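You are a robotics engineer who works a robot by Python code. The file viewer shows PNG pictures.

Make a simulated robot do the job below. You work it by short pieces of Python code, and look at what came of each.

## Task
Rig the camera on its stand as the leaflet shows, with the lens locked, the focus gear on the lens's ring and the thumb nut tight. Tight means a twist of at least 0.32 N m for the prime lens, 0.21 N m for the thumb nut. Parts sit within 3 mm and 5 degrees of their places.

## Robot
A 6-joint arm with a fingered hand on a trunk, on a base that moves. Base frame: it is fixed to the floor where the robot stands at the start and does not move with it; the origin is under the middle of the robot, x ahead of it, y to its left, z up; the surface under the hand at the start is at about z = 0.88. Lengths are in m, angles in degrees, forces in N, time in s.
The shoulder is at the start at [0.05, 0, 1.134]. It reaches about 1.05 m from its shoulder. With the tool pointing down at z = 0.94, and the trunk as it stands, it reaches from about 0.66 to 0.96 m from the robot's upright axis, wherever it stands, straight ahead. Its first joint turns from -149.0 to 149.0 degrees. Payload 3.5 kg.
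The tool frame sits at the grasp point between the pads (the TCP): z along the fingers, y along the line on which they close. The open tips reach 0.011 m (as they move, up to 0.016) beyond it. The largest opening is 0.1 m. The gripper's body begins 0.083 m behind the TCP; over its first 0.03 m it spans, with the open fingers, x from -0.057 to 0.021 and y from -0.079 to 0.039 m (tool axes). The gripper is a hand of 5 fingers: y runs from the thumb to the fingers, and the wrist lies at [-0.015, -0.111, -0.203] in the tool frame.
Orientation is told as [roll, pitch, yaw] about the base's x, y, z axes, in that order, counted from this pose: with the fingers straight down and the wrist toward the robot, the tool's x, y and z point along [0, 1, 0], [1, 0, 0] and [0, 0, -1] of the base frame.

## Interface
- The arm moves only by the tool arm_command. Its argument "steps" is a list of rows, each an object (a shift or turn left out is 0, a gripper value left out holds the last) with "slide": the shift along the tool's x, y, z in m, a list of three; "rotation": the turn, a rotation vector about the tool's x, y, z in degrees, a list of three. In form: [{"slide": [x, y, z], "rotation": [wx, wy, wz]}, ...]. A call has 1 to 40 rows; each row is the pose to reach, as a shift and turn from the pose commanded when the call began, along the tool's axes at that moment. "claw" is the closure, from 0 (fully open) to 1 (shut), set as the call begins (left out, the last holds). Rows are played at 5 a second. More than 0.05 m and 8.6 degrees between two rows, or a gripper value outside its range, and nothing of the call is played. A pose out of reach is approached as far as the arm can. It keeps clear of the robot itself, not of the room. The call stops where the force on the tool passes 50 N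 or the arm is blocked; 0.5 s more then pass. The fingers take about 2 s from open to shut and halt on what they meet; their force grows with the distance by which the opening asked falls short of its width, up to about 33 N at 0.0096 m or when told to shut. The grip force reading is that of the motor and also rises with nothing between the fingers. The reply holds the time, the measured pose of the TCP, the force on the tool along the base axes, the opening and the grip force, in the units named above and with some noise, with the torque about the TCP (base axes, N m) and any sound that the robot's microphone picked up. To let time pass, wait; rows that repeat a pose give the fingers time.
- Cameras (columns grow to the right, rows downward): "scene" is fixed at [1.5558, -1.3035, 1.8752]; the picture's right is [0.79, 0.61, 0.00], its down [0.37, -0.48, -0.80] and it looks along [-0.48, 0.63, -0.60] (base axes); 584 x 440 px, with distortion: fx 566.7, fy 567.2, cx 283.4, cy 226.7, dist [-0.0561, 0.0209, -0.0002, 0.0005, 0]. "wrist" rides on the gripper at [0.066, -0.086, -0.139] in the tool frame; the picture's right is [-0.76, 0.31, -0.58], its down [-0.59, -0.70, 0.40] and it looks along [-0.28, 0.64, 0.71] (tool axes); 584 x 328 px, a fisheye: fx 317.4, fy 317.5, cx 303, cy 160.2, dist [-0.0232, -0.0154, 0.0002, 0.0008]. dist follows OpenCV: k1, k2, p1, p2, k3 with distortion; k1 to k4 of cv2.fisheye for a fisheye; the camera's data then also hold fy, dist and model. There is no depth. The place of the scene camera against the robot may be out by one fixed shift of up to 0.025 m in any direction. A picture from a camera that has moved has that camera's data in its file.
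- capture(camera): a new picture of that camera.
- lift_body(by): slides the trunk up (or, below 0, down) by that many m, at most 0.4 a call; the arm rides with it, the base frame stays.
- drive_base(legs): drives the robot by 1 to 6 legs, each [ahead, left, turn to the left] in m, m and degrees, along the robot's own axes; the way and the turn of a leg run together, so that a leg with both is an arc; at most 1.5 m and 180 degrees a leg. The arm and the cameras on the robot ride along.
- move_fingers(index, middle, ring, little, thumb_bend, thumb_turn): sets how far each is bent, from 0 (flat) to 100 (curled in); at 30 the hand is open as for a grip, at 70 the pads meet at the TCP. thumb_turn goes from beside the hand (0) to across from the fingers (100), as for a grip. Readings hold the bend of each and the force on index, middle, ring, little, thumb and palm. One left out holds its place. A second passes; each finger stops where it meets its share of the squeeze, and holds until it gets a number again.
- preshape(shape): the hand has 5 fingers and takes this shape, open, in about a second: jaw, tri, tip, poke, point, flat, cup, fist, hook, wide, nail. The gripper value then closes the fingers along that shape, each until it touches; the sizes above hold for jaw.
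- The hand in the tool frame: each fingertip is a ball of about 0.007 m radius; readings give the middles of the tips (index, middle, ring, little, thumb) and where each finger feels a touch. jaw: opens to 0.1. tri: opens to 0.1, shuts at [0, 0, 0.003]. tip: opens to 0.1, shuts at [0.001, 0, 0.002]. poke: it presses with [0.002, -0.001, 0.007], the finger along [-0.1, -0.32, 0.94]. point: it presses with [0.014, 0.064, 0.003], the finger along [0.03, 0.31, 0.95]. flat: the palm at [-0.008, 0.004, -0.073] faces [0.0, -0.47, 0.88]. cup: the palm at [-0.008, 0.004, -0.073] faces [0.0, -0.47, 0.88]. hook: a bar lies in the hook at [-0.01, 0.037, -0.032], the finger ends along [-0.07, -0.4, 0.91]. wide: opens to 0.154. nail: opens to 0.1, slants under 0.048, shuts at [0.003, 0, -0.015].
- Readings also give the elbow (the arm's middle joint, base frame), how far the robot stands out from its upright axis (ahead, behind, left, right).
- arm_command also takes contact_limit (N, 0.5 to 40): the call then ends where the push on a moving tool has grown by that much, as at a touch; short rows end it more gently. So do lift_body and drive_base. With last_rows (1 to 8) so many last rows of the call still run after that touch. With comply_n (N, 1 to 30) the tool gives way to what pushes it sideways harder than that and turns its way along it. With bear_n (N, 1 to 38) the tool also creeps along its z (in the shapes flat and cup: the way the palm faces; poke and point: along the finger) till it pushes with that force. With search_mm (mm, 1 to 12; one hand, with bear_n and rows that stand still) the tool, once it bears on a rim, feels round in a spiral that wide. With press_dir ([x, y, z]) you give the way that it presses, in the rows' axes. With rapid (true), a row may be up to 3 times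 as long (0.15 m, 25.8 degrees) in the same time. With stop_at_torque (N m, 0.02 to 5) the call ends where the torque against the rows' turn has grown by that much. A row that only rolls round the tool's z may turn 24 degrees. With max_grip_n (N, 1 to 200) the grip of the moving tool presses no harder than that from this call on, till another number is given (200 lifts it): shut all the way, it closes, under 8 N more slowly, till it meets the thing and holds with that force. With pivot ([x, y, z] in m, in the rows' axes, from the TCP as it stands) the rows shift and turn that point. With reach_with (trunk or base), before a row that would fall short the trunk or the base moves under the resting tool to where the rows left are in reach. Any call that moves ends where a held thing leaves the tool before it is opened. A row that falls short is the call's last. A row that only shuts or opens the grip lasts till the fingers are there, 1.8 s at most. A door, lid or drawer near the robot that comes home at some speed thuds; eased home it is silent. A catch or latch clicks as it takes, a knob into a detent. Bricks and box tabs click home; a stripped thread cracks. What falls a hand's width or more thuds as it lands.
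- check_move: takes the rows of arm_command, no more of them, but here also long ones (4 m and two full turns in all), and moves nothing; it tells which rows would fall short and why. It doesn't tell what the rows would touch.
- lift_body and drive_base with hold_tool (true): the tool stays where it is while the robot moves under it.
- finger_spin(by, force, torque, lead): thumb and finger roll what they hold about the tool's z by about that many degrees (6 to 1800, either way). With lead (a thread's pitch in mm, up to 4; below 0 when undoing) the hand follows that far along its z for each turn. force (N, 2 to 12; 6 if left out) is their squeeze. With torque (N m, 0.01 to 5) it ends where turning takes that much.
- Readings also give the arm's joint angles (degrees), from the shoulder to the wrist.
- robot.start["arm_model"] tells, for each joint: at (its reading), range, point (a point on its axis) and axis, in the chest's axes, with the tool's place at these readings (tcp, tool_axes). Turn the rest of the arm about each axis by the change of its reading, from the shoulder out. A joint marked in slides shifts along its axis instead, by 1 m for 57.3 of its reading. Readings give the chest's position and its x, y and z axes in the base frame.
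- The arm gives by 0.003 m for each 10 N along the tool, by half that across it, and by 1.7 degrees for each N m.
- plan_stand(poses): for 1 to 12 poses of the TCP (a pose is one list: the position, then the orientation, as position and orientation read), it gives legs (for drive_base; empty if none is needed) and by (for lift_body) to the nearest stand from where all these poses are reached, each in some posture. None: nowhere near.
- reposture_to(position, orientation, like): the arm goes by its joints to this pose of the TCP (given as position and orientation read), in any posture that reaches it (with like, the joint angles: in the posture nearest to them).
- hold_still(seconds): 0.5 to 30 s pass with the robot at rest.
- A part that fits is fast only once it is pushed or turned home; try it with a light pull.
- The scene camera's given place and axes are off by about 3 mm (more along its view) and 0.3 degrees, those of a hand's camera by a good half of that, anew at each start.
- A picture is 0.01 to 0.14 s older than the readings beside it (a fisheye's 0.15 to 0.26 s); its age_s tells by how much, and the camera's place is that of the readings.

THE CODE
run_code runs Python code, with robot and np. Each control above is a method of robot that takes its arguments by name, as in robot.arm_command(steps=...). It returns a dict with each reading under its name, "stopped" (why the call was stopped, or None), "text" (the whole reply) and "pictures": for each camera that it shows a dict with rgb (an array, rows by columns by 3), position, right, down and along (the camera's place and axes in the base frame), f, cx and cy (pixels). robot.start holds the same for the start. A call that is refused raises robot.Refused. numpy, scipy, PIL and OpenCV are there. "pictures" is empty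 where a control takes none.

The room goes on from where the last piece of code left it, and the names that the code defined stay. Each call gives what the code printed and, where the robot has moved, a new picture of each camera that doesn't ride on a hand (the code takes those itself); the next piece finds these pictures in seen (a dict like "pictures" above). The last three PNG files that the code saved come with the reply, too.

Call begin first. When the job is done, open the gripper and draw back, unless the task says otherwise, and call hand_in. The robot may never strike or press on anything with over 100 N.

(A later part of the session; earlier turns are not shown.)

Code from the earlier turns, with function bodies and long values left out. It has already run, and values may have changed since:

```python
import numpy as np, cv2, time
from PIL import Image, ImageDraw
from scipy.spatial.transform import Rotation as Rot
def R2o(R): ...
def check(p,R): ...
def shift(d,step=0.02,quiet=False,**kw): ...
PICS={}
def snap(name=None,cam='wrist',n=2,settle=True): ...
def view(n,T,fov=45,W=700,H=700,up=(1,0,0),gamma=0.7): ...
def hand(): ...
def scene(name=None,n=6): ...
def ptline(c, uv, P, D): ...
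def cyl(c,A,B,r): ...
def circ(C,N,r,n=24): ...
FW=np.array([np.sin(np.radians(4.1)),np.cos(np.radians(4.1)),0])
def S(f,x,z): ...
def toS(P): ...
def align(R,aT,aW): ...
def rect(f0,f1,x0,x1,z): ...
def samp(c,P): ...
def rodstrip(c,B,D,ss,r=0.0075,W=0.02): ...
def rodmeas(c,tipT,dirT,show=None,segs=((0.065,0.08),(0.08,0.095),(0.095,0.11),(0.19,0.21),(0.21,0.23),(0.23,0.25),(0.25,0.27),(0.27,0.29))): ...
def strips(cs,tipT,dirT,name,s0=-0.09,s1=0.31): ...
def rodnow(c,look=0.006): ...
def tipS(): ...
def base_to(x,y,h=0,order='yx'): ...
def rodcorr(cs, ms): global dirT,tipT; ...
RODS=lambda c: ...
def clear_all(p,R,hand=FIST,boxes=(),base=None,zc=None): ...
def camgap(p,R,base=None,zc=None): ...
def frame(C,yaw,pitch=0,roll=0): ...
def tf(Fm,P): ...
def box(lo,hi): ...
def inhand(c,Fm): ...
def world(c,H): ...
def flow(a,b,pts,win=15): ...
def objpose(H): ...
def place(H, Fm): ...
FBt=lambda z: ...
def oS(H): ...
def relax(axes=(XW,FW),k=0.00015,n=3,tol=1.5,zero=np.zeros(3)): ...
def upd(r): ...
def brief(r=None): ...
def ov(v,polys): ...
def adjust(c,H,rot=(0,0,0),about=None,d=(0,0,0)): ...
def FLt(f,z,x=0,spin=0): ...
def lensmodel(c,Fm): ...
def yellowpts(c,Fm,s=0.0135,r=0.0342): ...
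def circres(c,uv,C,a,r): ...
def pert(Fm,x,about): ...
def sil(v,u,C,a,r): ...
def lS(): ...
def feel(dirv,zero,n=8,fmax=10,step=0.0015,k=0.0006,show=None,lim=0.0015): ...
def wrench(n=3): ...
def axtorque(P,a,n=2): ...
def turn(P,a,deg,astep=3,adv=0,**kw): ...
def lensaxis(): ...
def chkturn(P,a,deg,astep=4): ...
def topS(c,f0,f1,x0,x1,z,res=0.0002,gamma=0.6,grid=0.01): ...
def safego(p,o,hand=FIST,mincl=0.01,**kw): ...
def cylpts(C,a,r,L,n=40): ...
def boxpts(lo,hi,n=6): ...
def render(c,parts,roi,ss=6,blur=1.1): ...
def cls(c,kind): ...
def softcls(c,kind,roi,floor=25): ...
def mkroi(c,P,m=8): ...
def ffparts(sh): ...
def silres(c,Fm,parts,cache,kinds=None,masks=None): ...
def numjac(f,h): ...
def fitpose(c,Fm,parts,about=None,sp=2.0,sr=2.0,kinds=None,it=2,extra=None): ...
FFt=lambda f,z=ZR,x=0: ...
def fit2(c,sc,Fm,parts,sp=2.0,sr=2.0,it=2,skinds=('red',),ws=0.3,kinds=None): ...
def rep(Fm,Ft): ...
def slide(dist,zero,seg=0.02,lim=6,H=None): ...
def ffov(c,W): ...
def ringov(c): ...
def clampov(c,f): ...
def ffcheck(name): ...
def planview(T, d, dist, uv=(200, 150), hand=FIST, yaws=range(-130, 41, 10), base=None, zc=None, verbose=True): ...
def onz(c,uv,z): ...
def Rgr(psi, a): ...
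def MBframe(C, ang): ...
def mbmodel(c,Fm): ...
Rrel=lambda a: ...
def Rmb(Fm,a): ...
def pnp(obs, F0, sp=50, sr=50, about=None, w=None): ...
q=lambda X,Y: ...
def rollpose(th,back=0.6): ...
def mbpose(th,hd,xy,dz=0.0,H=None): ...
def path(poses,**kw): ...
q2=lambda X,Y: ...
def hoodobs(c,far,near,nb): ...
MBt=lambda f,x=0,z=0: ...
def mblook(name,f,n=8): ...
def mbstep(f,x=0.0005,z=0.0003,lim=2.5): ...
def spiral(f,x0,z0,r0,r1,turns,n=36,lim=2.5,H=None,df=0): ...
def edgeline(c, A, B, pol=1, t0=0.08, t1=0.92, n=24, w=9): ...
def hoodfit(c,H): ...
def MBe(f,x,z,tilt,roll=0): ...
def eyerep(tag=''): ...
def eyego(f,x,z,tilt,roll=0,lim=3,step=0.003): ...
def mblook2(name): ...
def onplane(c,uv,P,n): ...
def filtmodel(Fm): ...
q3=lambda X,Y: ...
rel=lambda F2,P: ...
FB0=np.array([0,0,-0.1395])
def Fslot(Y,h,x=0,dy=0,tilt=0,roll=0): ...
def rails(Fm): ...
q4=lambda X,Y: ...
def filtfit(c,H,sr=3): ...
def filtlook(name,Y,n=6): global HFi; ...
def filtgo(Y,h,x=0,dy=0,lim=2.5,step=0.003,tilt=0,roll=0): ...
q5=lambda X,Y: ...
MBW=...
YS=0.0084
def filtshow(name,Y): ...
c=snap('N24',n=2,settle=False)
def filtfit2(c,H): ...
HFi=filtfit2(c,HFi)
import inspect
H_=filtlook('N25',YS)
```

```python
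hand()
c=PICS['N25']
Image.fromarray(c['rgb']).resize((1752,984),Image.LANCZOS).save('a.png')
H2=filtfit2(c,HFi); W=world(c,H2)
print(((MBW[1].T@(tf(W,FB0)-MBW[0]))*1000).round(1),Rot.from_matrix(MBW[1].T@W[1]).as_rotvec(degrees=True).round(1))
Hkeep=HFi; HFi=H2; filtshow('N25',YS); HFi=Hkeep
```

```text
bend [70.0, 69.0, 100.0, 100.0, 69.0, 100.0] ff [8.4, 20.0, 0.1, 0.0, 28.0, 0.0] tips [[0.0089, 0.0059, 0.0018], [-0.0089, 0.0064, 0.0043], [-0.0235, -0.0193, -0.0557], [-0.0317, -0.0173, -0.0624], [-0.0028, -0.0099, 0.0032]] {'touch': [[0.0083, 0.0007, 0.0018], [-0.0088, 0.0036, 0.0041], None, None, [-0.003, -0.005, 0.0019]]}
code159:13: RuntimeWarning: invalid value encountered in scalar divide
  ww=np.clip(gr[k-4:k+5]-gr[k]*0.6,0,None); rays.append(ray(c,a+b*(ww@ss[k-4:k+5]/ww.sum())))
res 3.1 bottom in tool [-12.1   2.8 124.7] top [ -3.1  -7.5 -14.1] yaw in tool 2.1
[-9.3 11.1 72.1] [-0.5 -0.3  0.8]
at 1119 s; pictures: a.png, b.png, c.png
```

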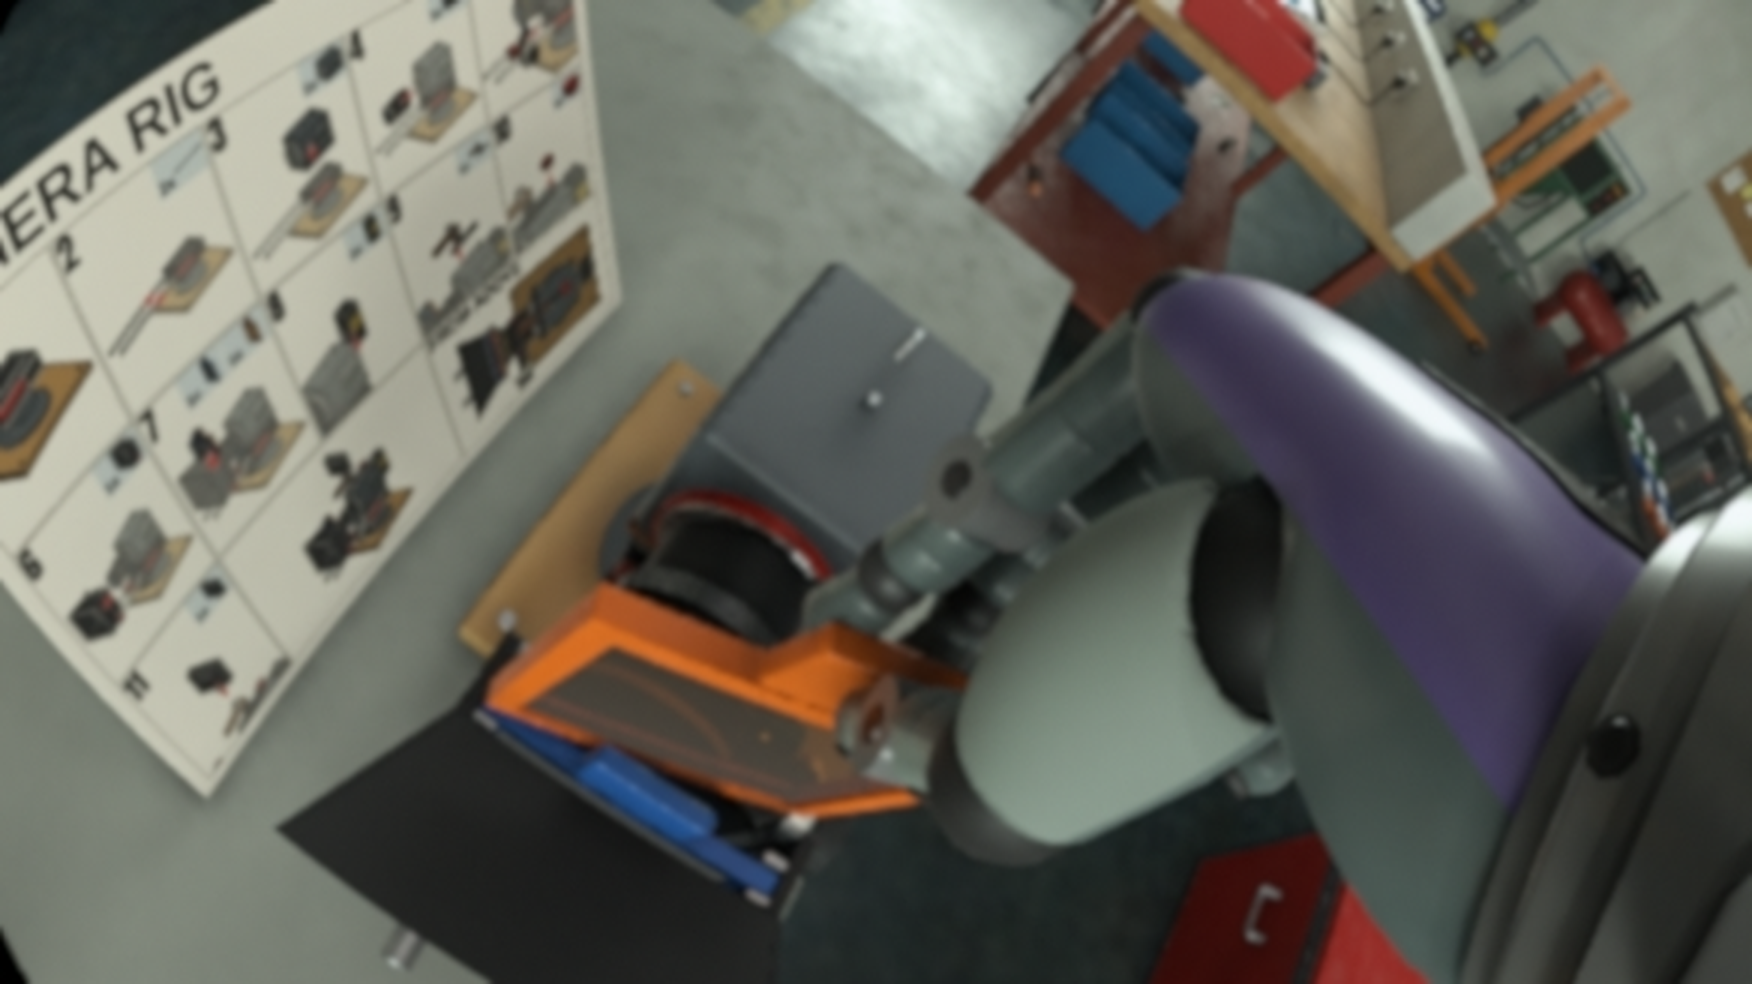

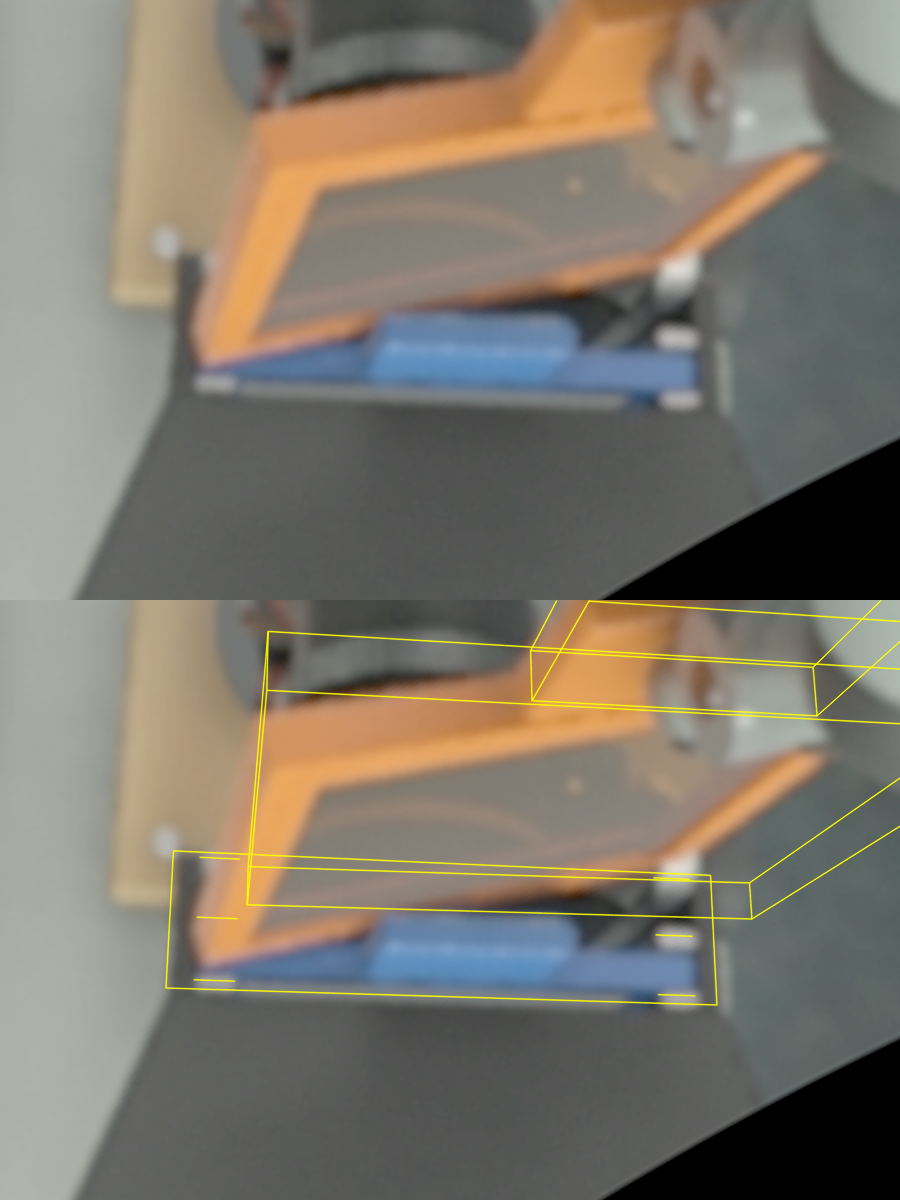

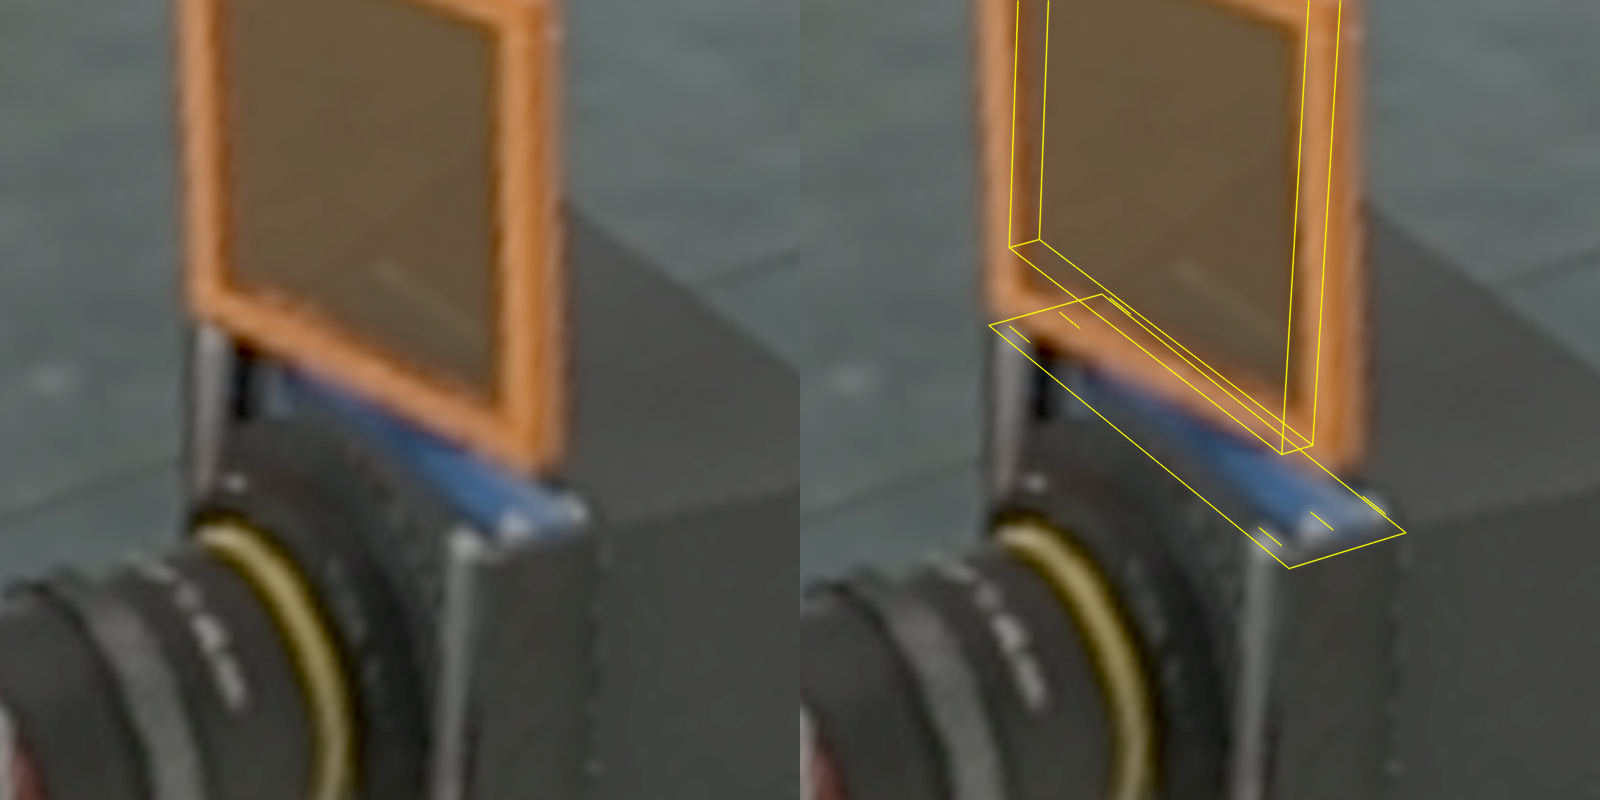

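```python
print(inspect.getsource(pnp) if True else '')
hw=0.0533; zt=-0.0285; zb=-0.1395
c=PICS['N25']; s=PICS['sN25']
vs=view(s,S(0.19,0,1.115),fov=7,W=800,H=800,up=(0,0,1),gamma=0.6)
vw=view(c,tf(MBW,[0,YS,0.055]),fov=36,W=900,H=600,up=-FW,gamma=0.5)
W0=world(c,adjust(c,HFi,rot=np.array([0,0,12])))
obs=[(vw,(257,117),[hw,-0.004,zt]),(vw,(268,168),[hw,0.004,zt]),(vw,(205,365),[hw,0.004,zb]),(vw,(668,263),[-hw,0.004,zb]),(vs,(190,312),[-hw,-0.004,zb]),(vs,(525,478),[hw,-0.004,zb])]
W1=pnp(obs,W0,5,8,c['tcp'][0])
print(W1)
```

```text
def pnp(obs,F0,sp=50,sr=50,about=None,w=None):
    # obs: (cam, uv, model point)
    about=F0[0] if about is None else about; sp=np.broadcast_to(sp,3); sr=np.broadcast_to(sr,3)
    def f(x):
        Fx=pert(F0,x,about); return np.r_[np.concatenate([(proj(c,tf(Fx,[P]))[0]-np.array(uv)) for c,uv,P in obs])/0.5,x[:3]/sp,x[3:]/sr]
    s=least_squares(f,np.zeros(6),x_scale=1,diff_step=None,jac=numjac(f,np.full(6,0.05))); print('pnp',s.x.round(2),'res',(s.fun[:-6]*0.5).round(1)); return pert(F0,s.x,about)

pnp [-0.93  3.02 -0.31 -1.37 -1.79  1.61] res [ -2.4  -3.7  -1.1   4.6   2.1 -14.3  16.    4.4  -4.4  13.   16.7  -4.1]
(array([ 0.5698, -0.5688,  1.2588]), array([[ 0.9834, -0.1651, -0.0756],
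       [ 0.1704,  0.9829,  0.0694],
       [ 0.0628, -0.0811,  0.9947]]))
at 1119 s; pictures: none, as the robot has not moved
```

```python
H3=inhand(c,W1); H3=filtfit(c,H3); H3=filtfit(c,H3); W=world(c,H3)
print(((MBW[1].T@(tf(W,FB0)-MBW[0]))*1000).round(1),Rot.from_matrix(MBW[1].T@W[1]).as_rotvec(degrees=True).round(1))
HFi=H3; filtshow('N25',YS)
```

```text
res [-1.   0.2  1.4 -3.   0.6  1.2 -1.3  2.4] bottom in tool [ -5.9   5.8 130.6] top [ 9.6 -5.4 -7.6]
res [-0.2 -0.   0.5  0.3  0.9  0.  -0.1  1.2] bottom in tool [ -4.4   4.8 129.5] top [-0.6 -4.1 -9.7]
[-1.2  9.8 67.7] [-0.2 -2.4 15.4]
at 1119 s; pictures: b.png, c.png
```

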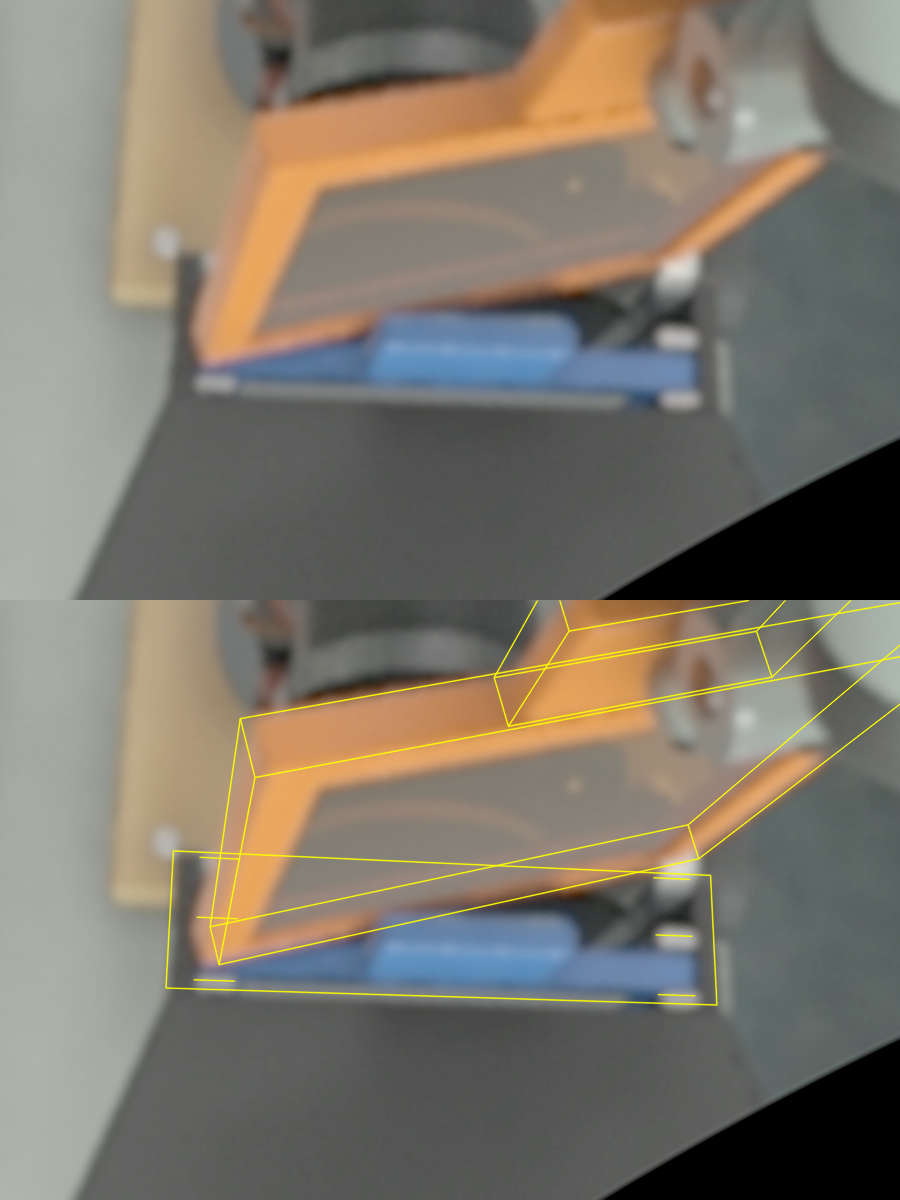

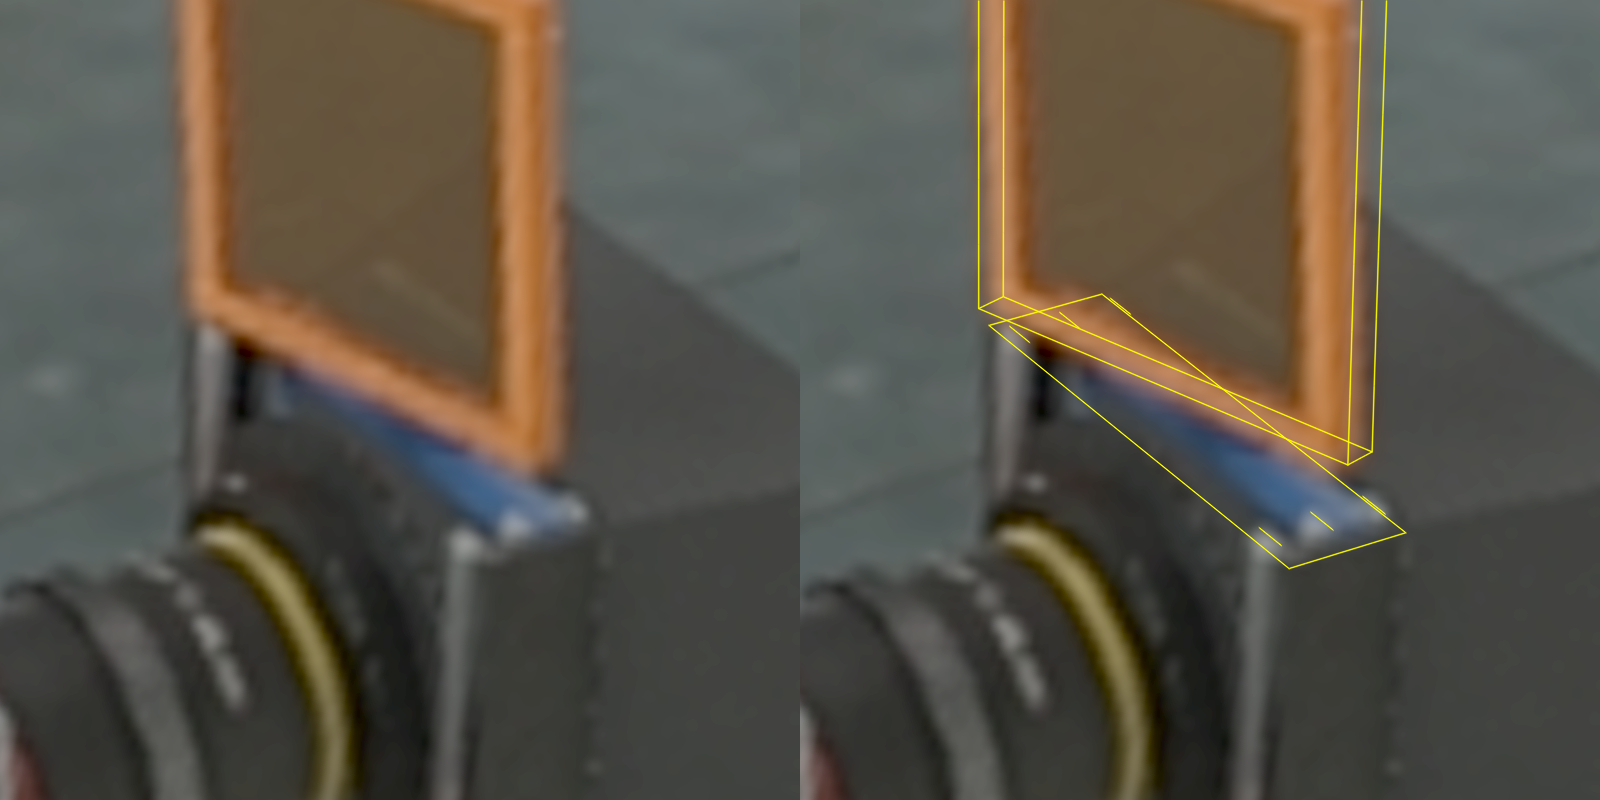

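```python
HFi=adjust(c,H3,rot=np.array([0,0,-2.]))
pp,RR=place(HFi,Fslot(YS,0.011,-0.001,0,0,-1)); print(R2o(RR)); print(check(pp,RR))
filtgo(YS,0.011,-0.001,0,roll=-1)
H_=filtlook('N26',YS); hand(); print(brief())
```

```text
[   3.3568    1.0972 -104.2196]
every row is in reach
fingertips at the last pose, as now bent (base frame): [[0.586, -0.584, 1.247], [0.568, -0.581, 1.244], [0.557, -0.553, 1.303], [0.547, -0.552, 1.31], [0.578, -0.566, 1.245]]
None
bottom in box [ 1.6  7.7 64.9] dF(x,f,z) [ 0.05 -0.08 -0.18] T [-0.02 -0.   -0.  ] 
Traceback (most recent call last):
  File "code196", line 4, in <module>
    H_=filtlook('N26',YS); hand(); print(brief())
  File "code178", line 4, in filtlook
    c=snap(name,n=3); s=scene('s'+name,n=n); H_=filtfit(c,HFi); W=world(c,H_)
                                                ~~~~~~~^^^^^^^
  File "code177", line 11, in filtfit
    Ls.append((edgeline(cc,A_,B_,-pol,t0,t1,n=16,w=7 if it==0 else 3),(A_-W[0])@W[1],(B_-W[0])@W[1]))
               ~~~~~~~~^^^^^^^^^^^^^^^^^^^^^^^^^^^^^^^^^^^^^^^^^^^^^^
  File "code159", line 16, in edgeline
    nrm=np.linalg.svd(rays)[2][-1]; e=np.abs(rays@nrm); rays=rays[e<max(2.5*np.median(e),0.0008)]
        ~~~~~~~~~~~~~^^^^^^
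numpy.linalg.LinAlgError: SVD did not converge
at 1122 s; pictures: scene
```

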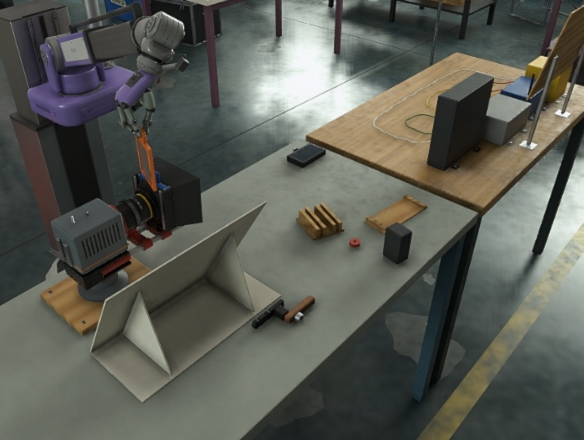

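```python
hand(); brief()
c=snap('N27',n=3); s=scene('sN27',n=4); hand()
Image.fromarray(c['rgb']).resize((1752,984),Image.LANCZOS).save('a.png')
v=view(s,S(0.19,0,1.19),fov=12,W=900,H=900,up=(0,0,1),gamma=0.6)
Image.fromarray(v['rgb']).save('b.png')
```

```text
bend [69.0, 71.0, 100.0, 100.0, 69.0, 100.0] ff [15.3, 15.8, 0.0, 0.1, 31.0, 0.0] tips [[0.0076, 0.0073, 0.0021], [-0.0088, 0.0042, 0.0029], [-0.0235, -0.0193, -0.0557], [-0.0317, -0.0173, -0.0624], [0.0021, -0.0102, 0.0034]] {'touch': [[0.009, 0.0038, 0.0031], [-0.0077, 0.0008, 0.003], None, None, [0.0009, -0.0052, 0.0032]]}
t 1122.3 p [0.5788, -0.5764, 1.2491] o [3.3, 1.0, -103.8] F [0.1, -0.11, -1.31] T [-0.01, 0.0, 0.0] w 0.0 ff 33.2 
bend [69.0, 71.0, 100.0, 100.0, 69.0, 100.0] ff [15.5, 16.4, 0.1, 0.1, 31.9, 0.0] tips [[0.0076, 0.0073, 0.0021], [-0.0088, 0.0042, 0.0029], [-0.0235, -0.0193, -0.0557], [-0.0317, -0.0173, -0.0624], [0.0016, -0.0095, 0.0031]] {'touch': [[0.009, 0.0045, 0.002], [-0.0078, 0.0005, 0.0029], None, None, [0.0009, -0.0054, 0.0026]]}
at 1123 s; pictures: scene, a.png, b.png
```

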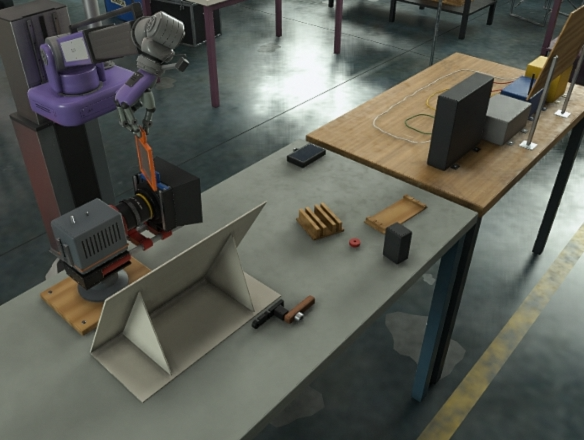

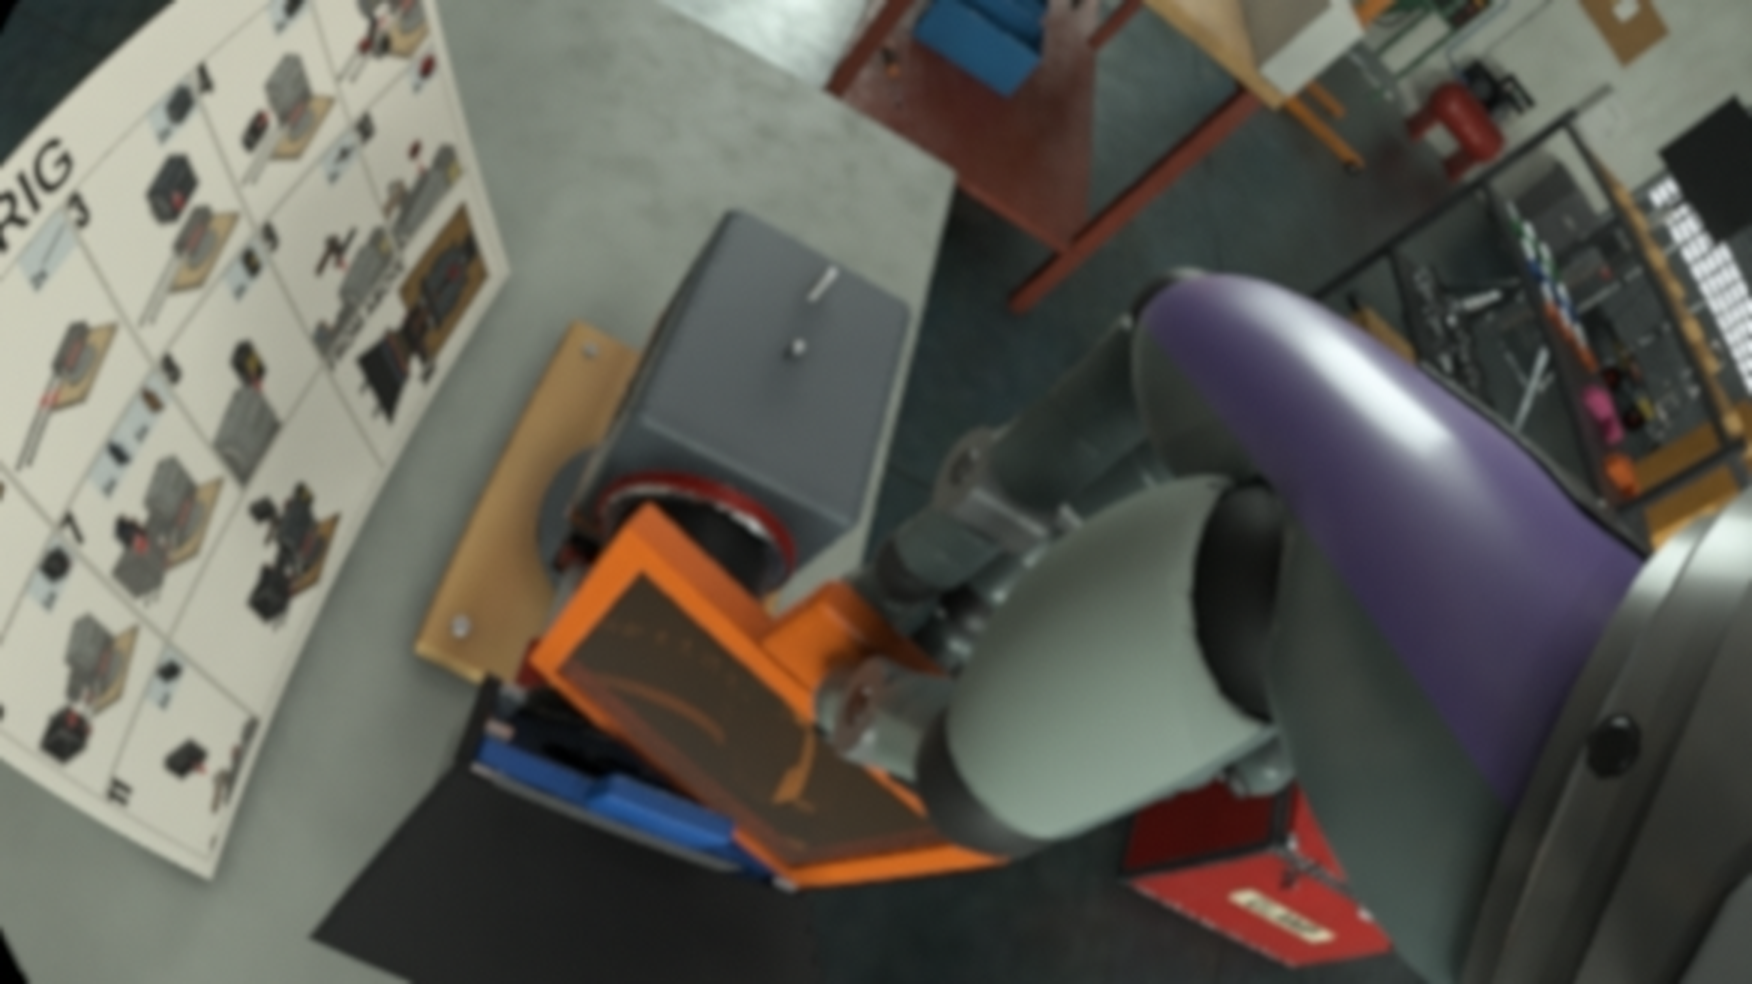

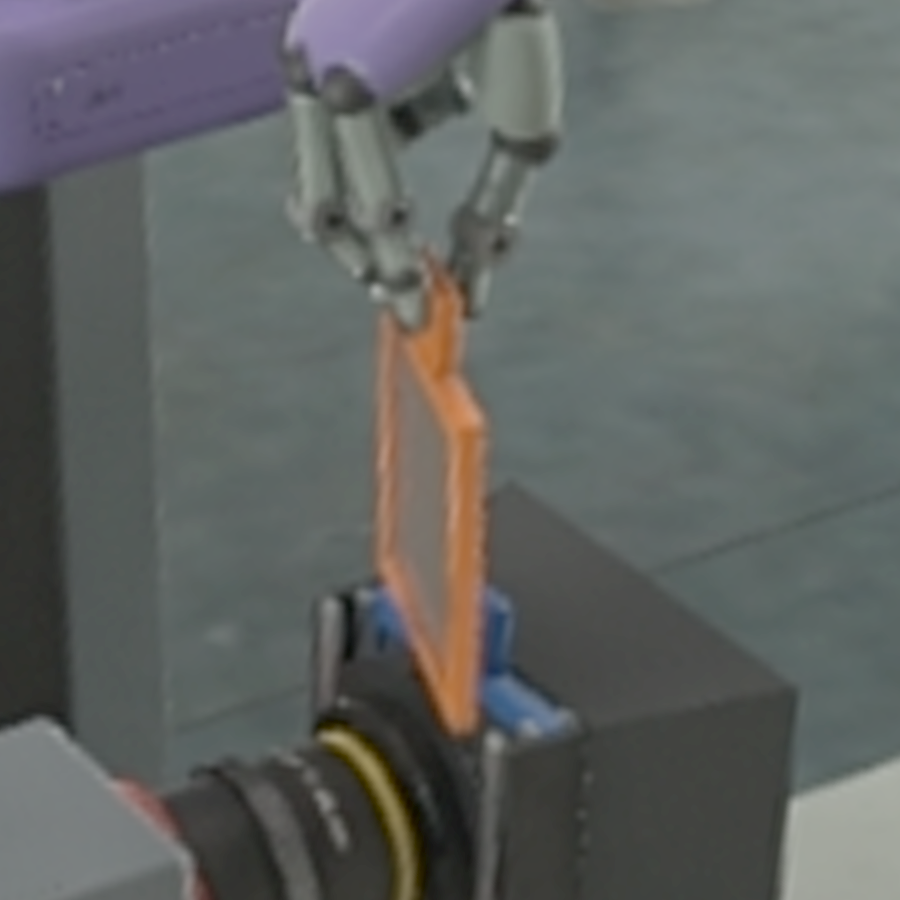

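```python
r=upd(robot.arm_command(steps=[{}]*4,max_grip_n=15)); brief(); hand()
r=upd(robot.hold_still(seconds=1.0)); brief(); hand()
c=snap('N28',n=3); s=scene('sN28',n=4)
Image.fromarray(c['rgb']).resize((1752,984),Image.LANCZOS).save('a.png')
v=view(s,S(0.19,0,1.19),fov=12,W=900,H=900,up=(0,0,1),gamma=0.6)
Image.fromarray(v['rgb']).save('b.png')
```

```text
t 1124.1 p [0.5789, -0.5763, 1.2491] o [3.3, 1.0, -103.8] F [0.04, -0.45, -1.46] T [0.03, -0.02, -0.03] w 0.0 ff 15.3 
bend [70.0, 70.0, 100.0, 100.0, 69.0, 100.0] ff [5.3, 9.0, 0.0, 0.1, 14.4, 0.0] tips [[0.0089, 0.0075, 0.0012], [-0.0082, 0.0073, 0.0038], [-0.0235, -0.0193, -0.0557], [-0.0317, -0.0173, -0.0624], [-0.0003, -0.0102, 0.0027]] {'touch': [[0.009, 0.0033, 0.0027], [-0.0093, 0.0028, 0.0042], None, None, [-0.0005, -0.0042, 0.0027]]}
t 1125.1 p [0.5788, -0.5764, 1.2491] o [3.3, 1.0, -103.8] F [-0.42, 0.02, -1.22] T [-0.02, 0.0, -0.02] w 0.0 ff 14.6 
bend [70.0, 70.0, 100.0, 100.0, 69.0, 100.0] ff [6.2, 8.3, 0.1, 0.1, 14.5, 0.0] tips [[0.0096, 0.0074, 0.0018], [-0.0104, 0.0076, 0.0045], [-0.0235, -0.0193, -0.0557], [-0.0317, -0.0173, -0.0624], [-0.0003, -0.0102, 0.0027]] {'touch': [[0.0087, 0.0032, 0.0022], [-0.0104, 0.0026, 0.0039], None, None, [-0.0012, -0.0047, 0.0033]]}
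at 1126 s; pictures: scene, a.png, b.png
```

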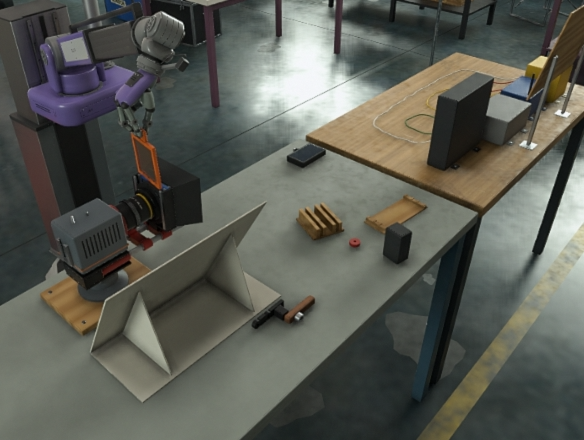

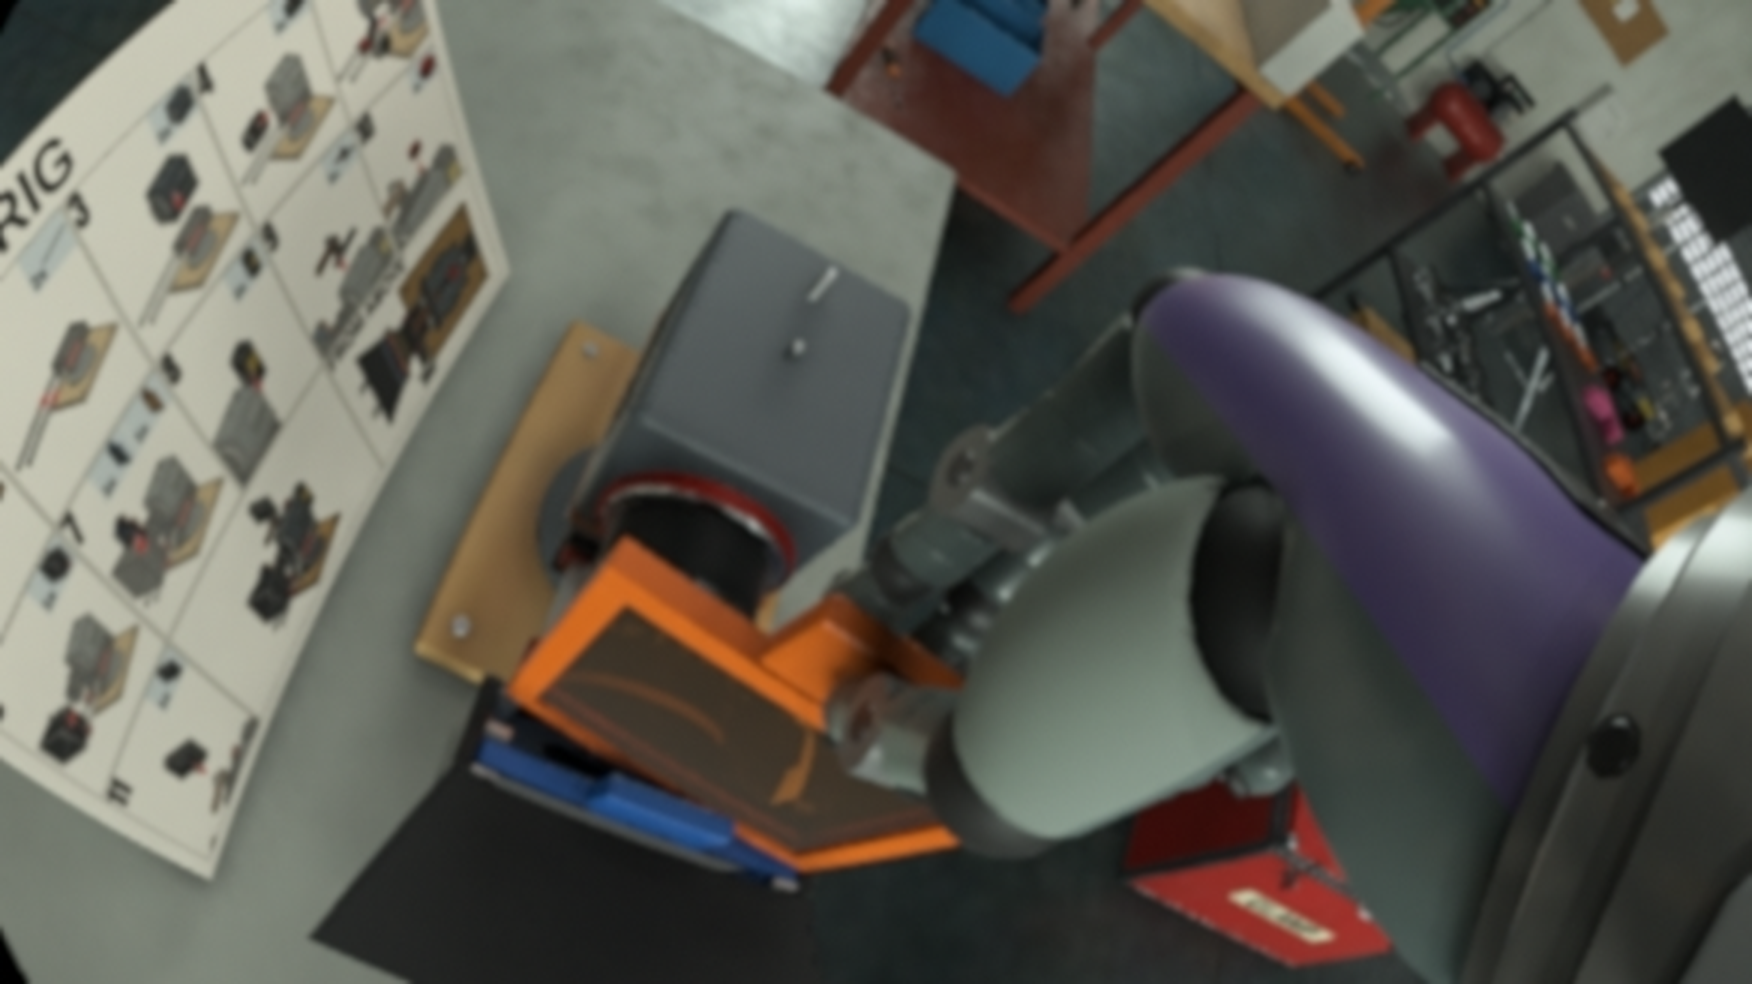

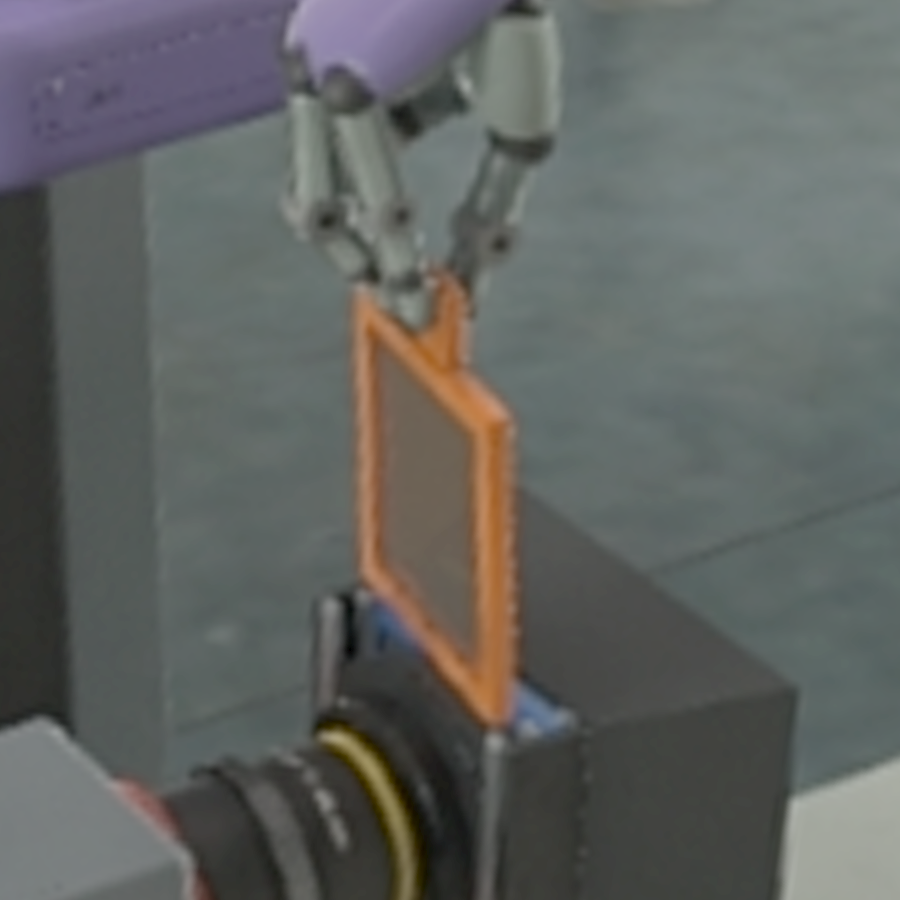

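```python
H0=(np.array([-0.0017, -0.0029, -0.0077]), Rot.from_matrix(np.array([[ 0.998 ,  0.0505,  0.0369],[ 0.053 , -0.9962, -0.0687],[ 0.0332,  0.0705, -0.997 ]])).as_matrix())
H3=filtfit(c,H0); H3=filtfit(c,H3); HFi=H3
W=world(c,H3); print(((MBW[1].T@(tf(W,FB0)-MBW[0]))*1000).round(1),Rot.from_matrix(MBW[1].T@W[1]).as_rotvec(degrees=True).round(1))
filtshow('N28',YS)
```

```text
res [-0.7  0.6 -0.1  0.3  0.5 -0.5 -0.8  0.5] bottom in tool [ -8.1   2.9 134.6] top [-2.  -2.6 -4.7]
res [ 0.2 -0.2 -0.1 -0.  -0.2  0.1  0.1  0. ] bottom in tool [ -7.5  -0.2 132.1] top [-2.4 -1.8 -7.3]
[-0.5 13.3 62.6] [  3.1  -0.8 -10.3]
at 1126 s; pictures: b.png, c.png
```

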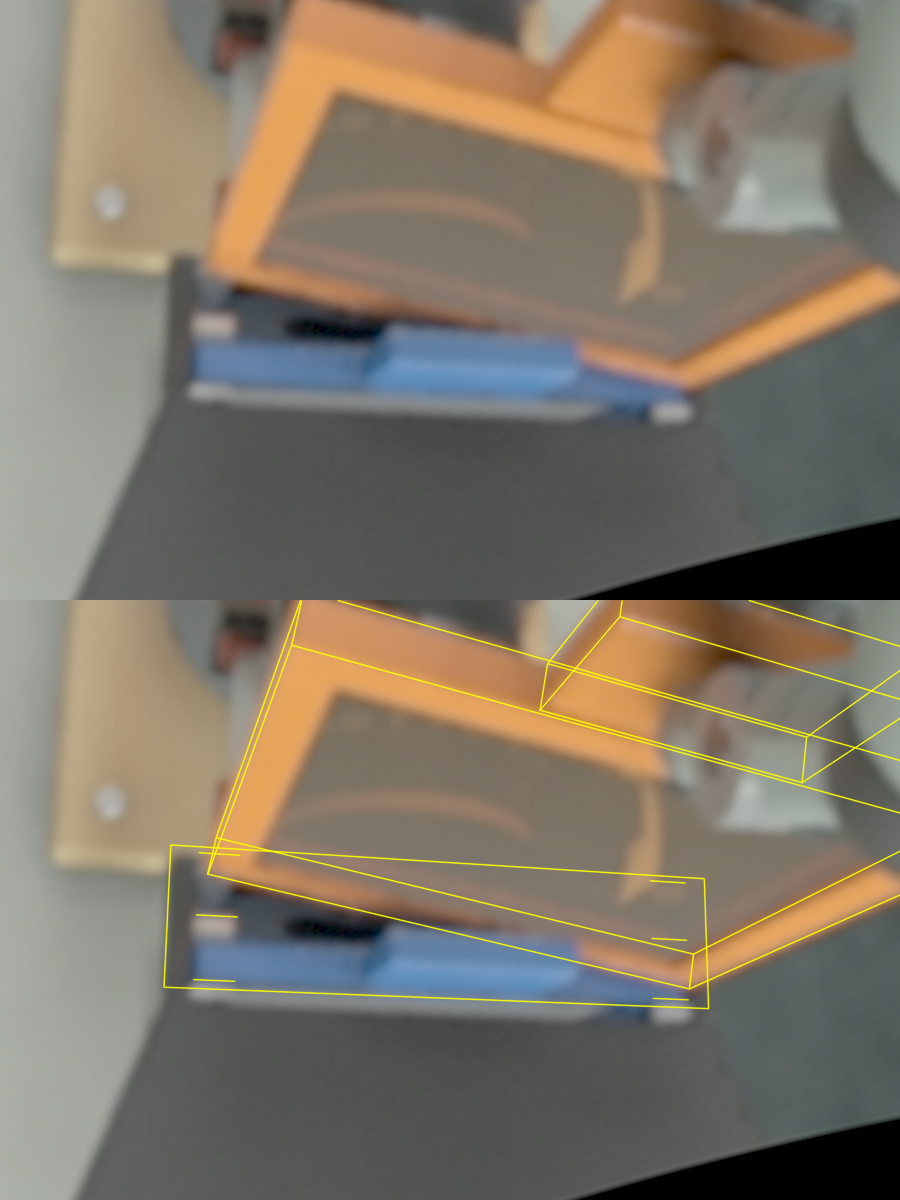

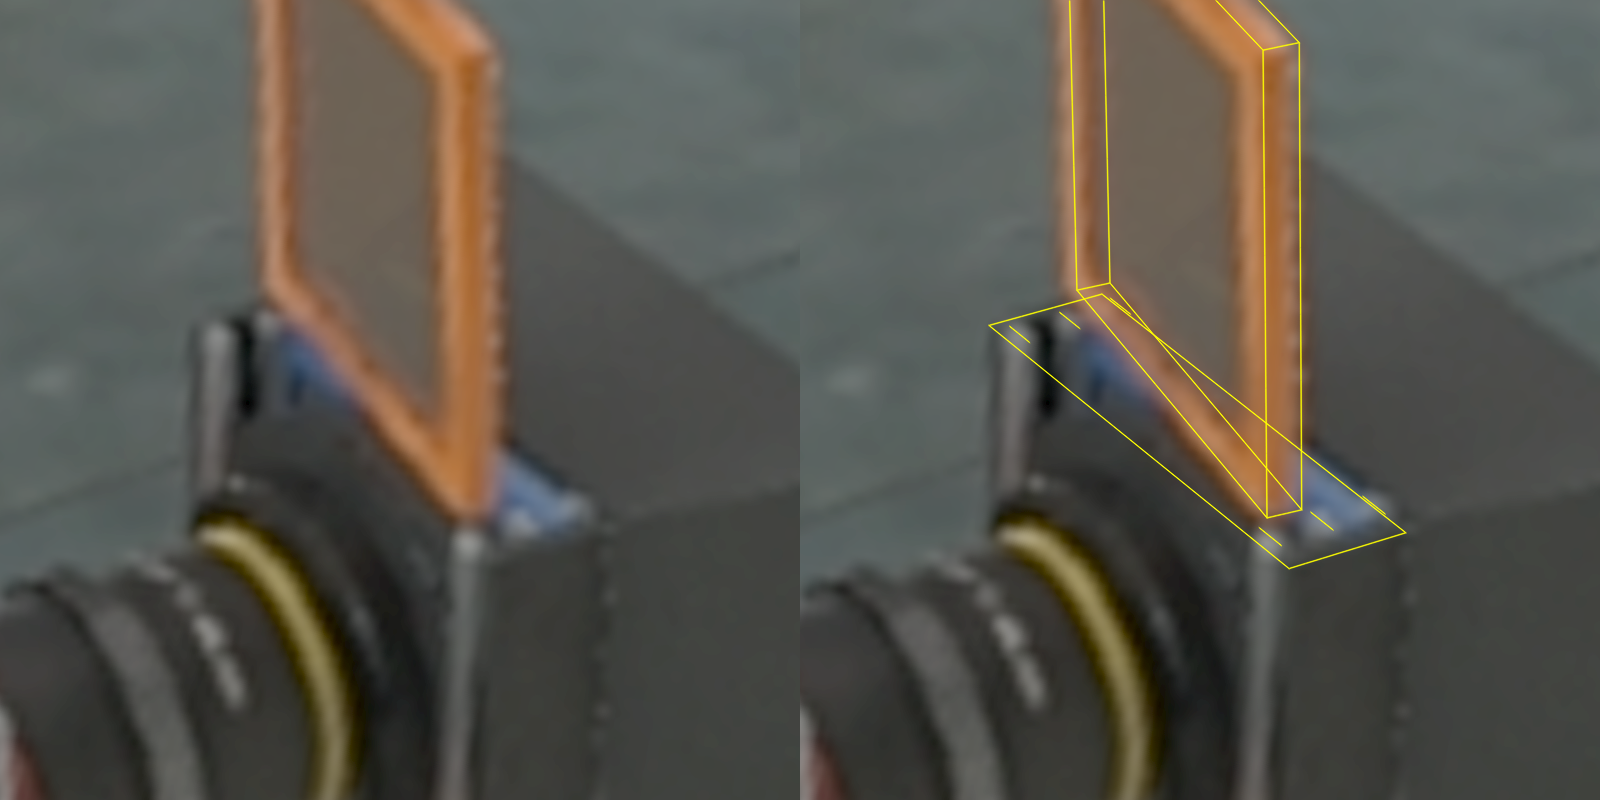

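```python
filtgo(YS,0.009,-0.001,0,roll=-1.5)
H_=filtlook('N29',YS); hand(); brief()
```

```text
bottom in box [-1.9  8.7 63.6] dF(x,f,z) [0.22 0.52 0.4 ] T [-0.01 -0.02 -0.02] 
res [ 0.1 -0.1 -0.1 -0.1 -0.1  0.   0.3 -0.1] bottom in tool [ -7.5  -0.  131.8] top [-1.7 -2.4 -7.5]
bottom in box [-1.2  8.4 64.1] [-0.1 -1.5 -2.2]
bend [70.0, 70.0, 100.0, 100.0, 70.0, 100.0] ff [6.5, 7.8, 0.0, 0.1, 14.4, 0.1] tips [[0.0096, 0.0074, 0.0018], [-0.0104, 0.0076, 0.0045], [-0.0235, -0.0193, -0.0557], [-0.0317, -0.0173, -0.0624], [-0.0003, -0.0102, 0.0027]] {'touch': [[0.0091, 0.0026, 0.0018], [-0.0097, 0.0021, 0.0042], None, None, [-0.0008, -0.0054, 0.0022]]}
t 1128.3 p [0.5761, -0.5738, 1.2503] o [4.0, -2.1, -93.7] F [-0.11, 0.09, -0.76] T [-0.02, 0.01, 0.02] w 0.0 ff 14.5
at 1128 s; pictures: scene, b.png, c.png
```

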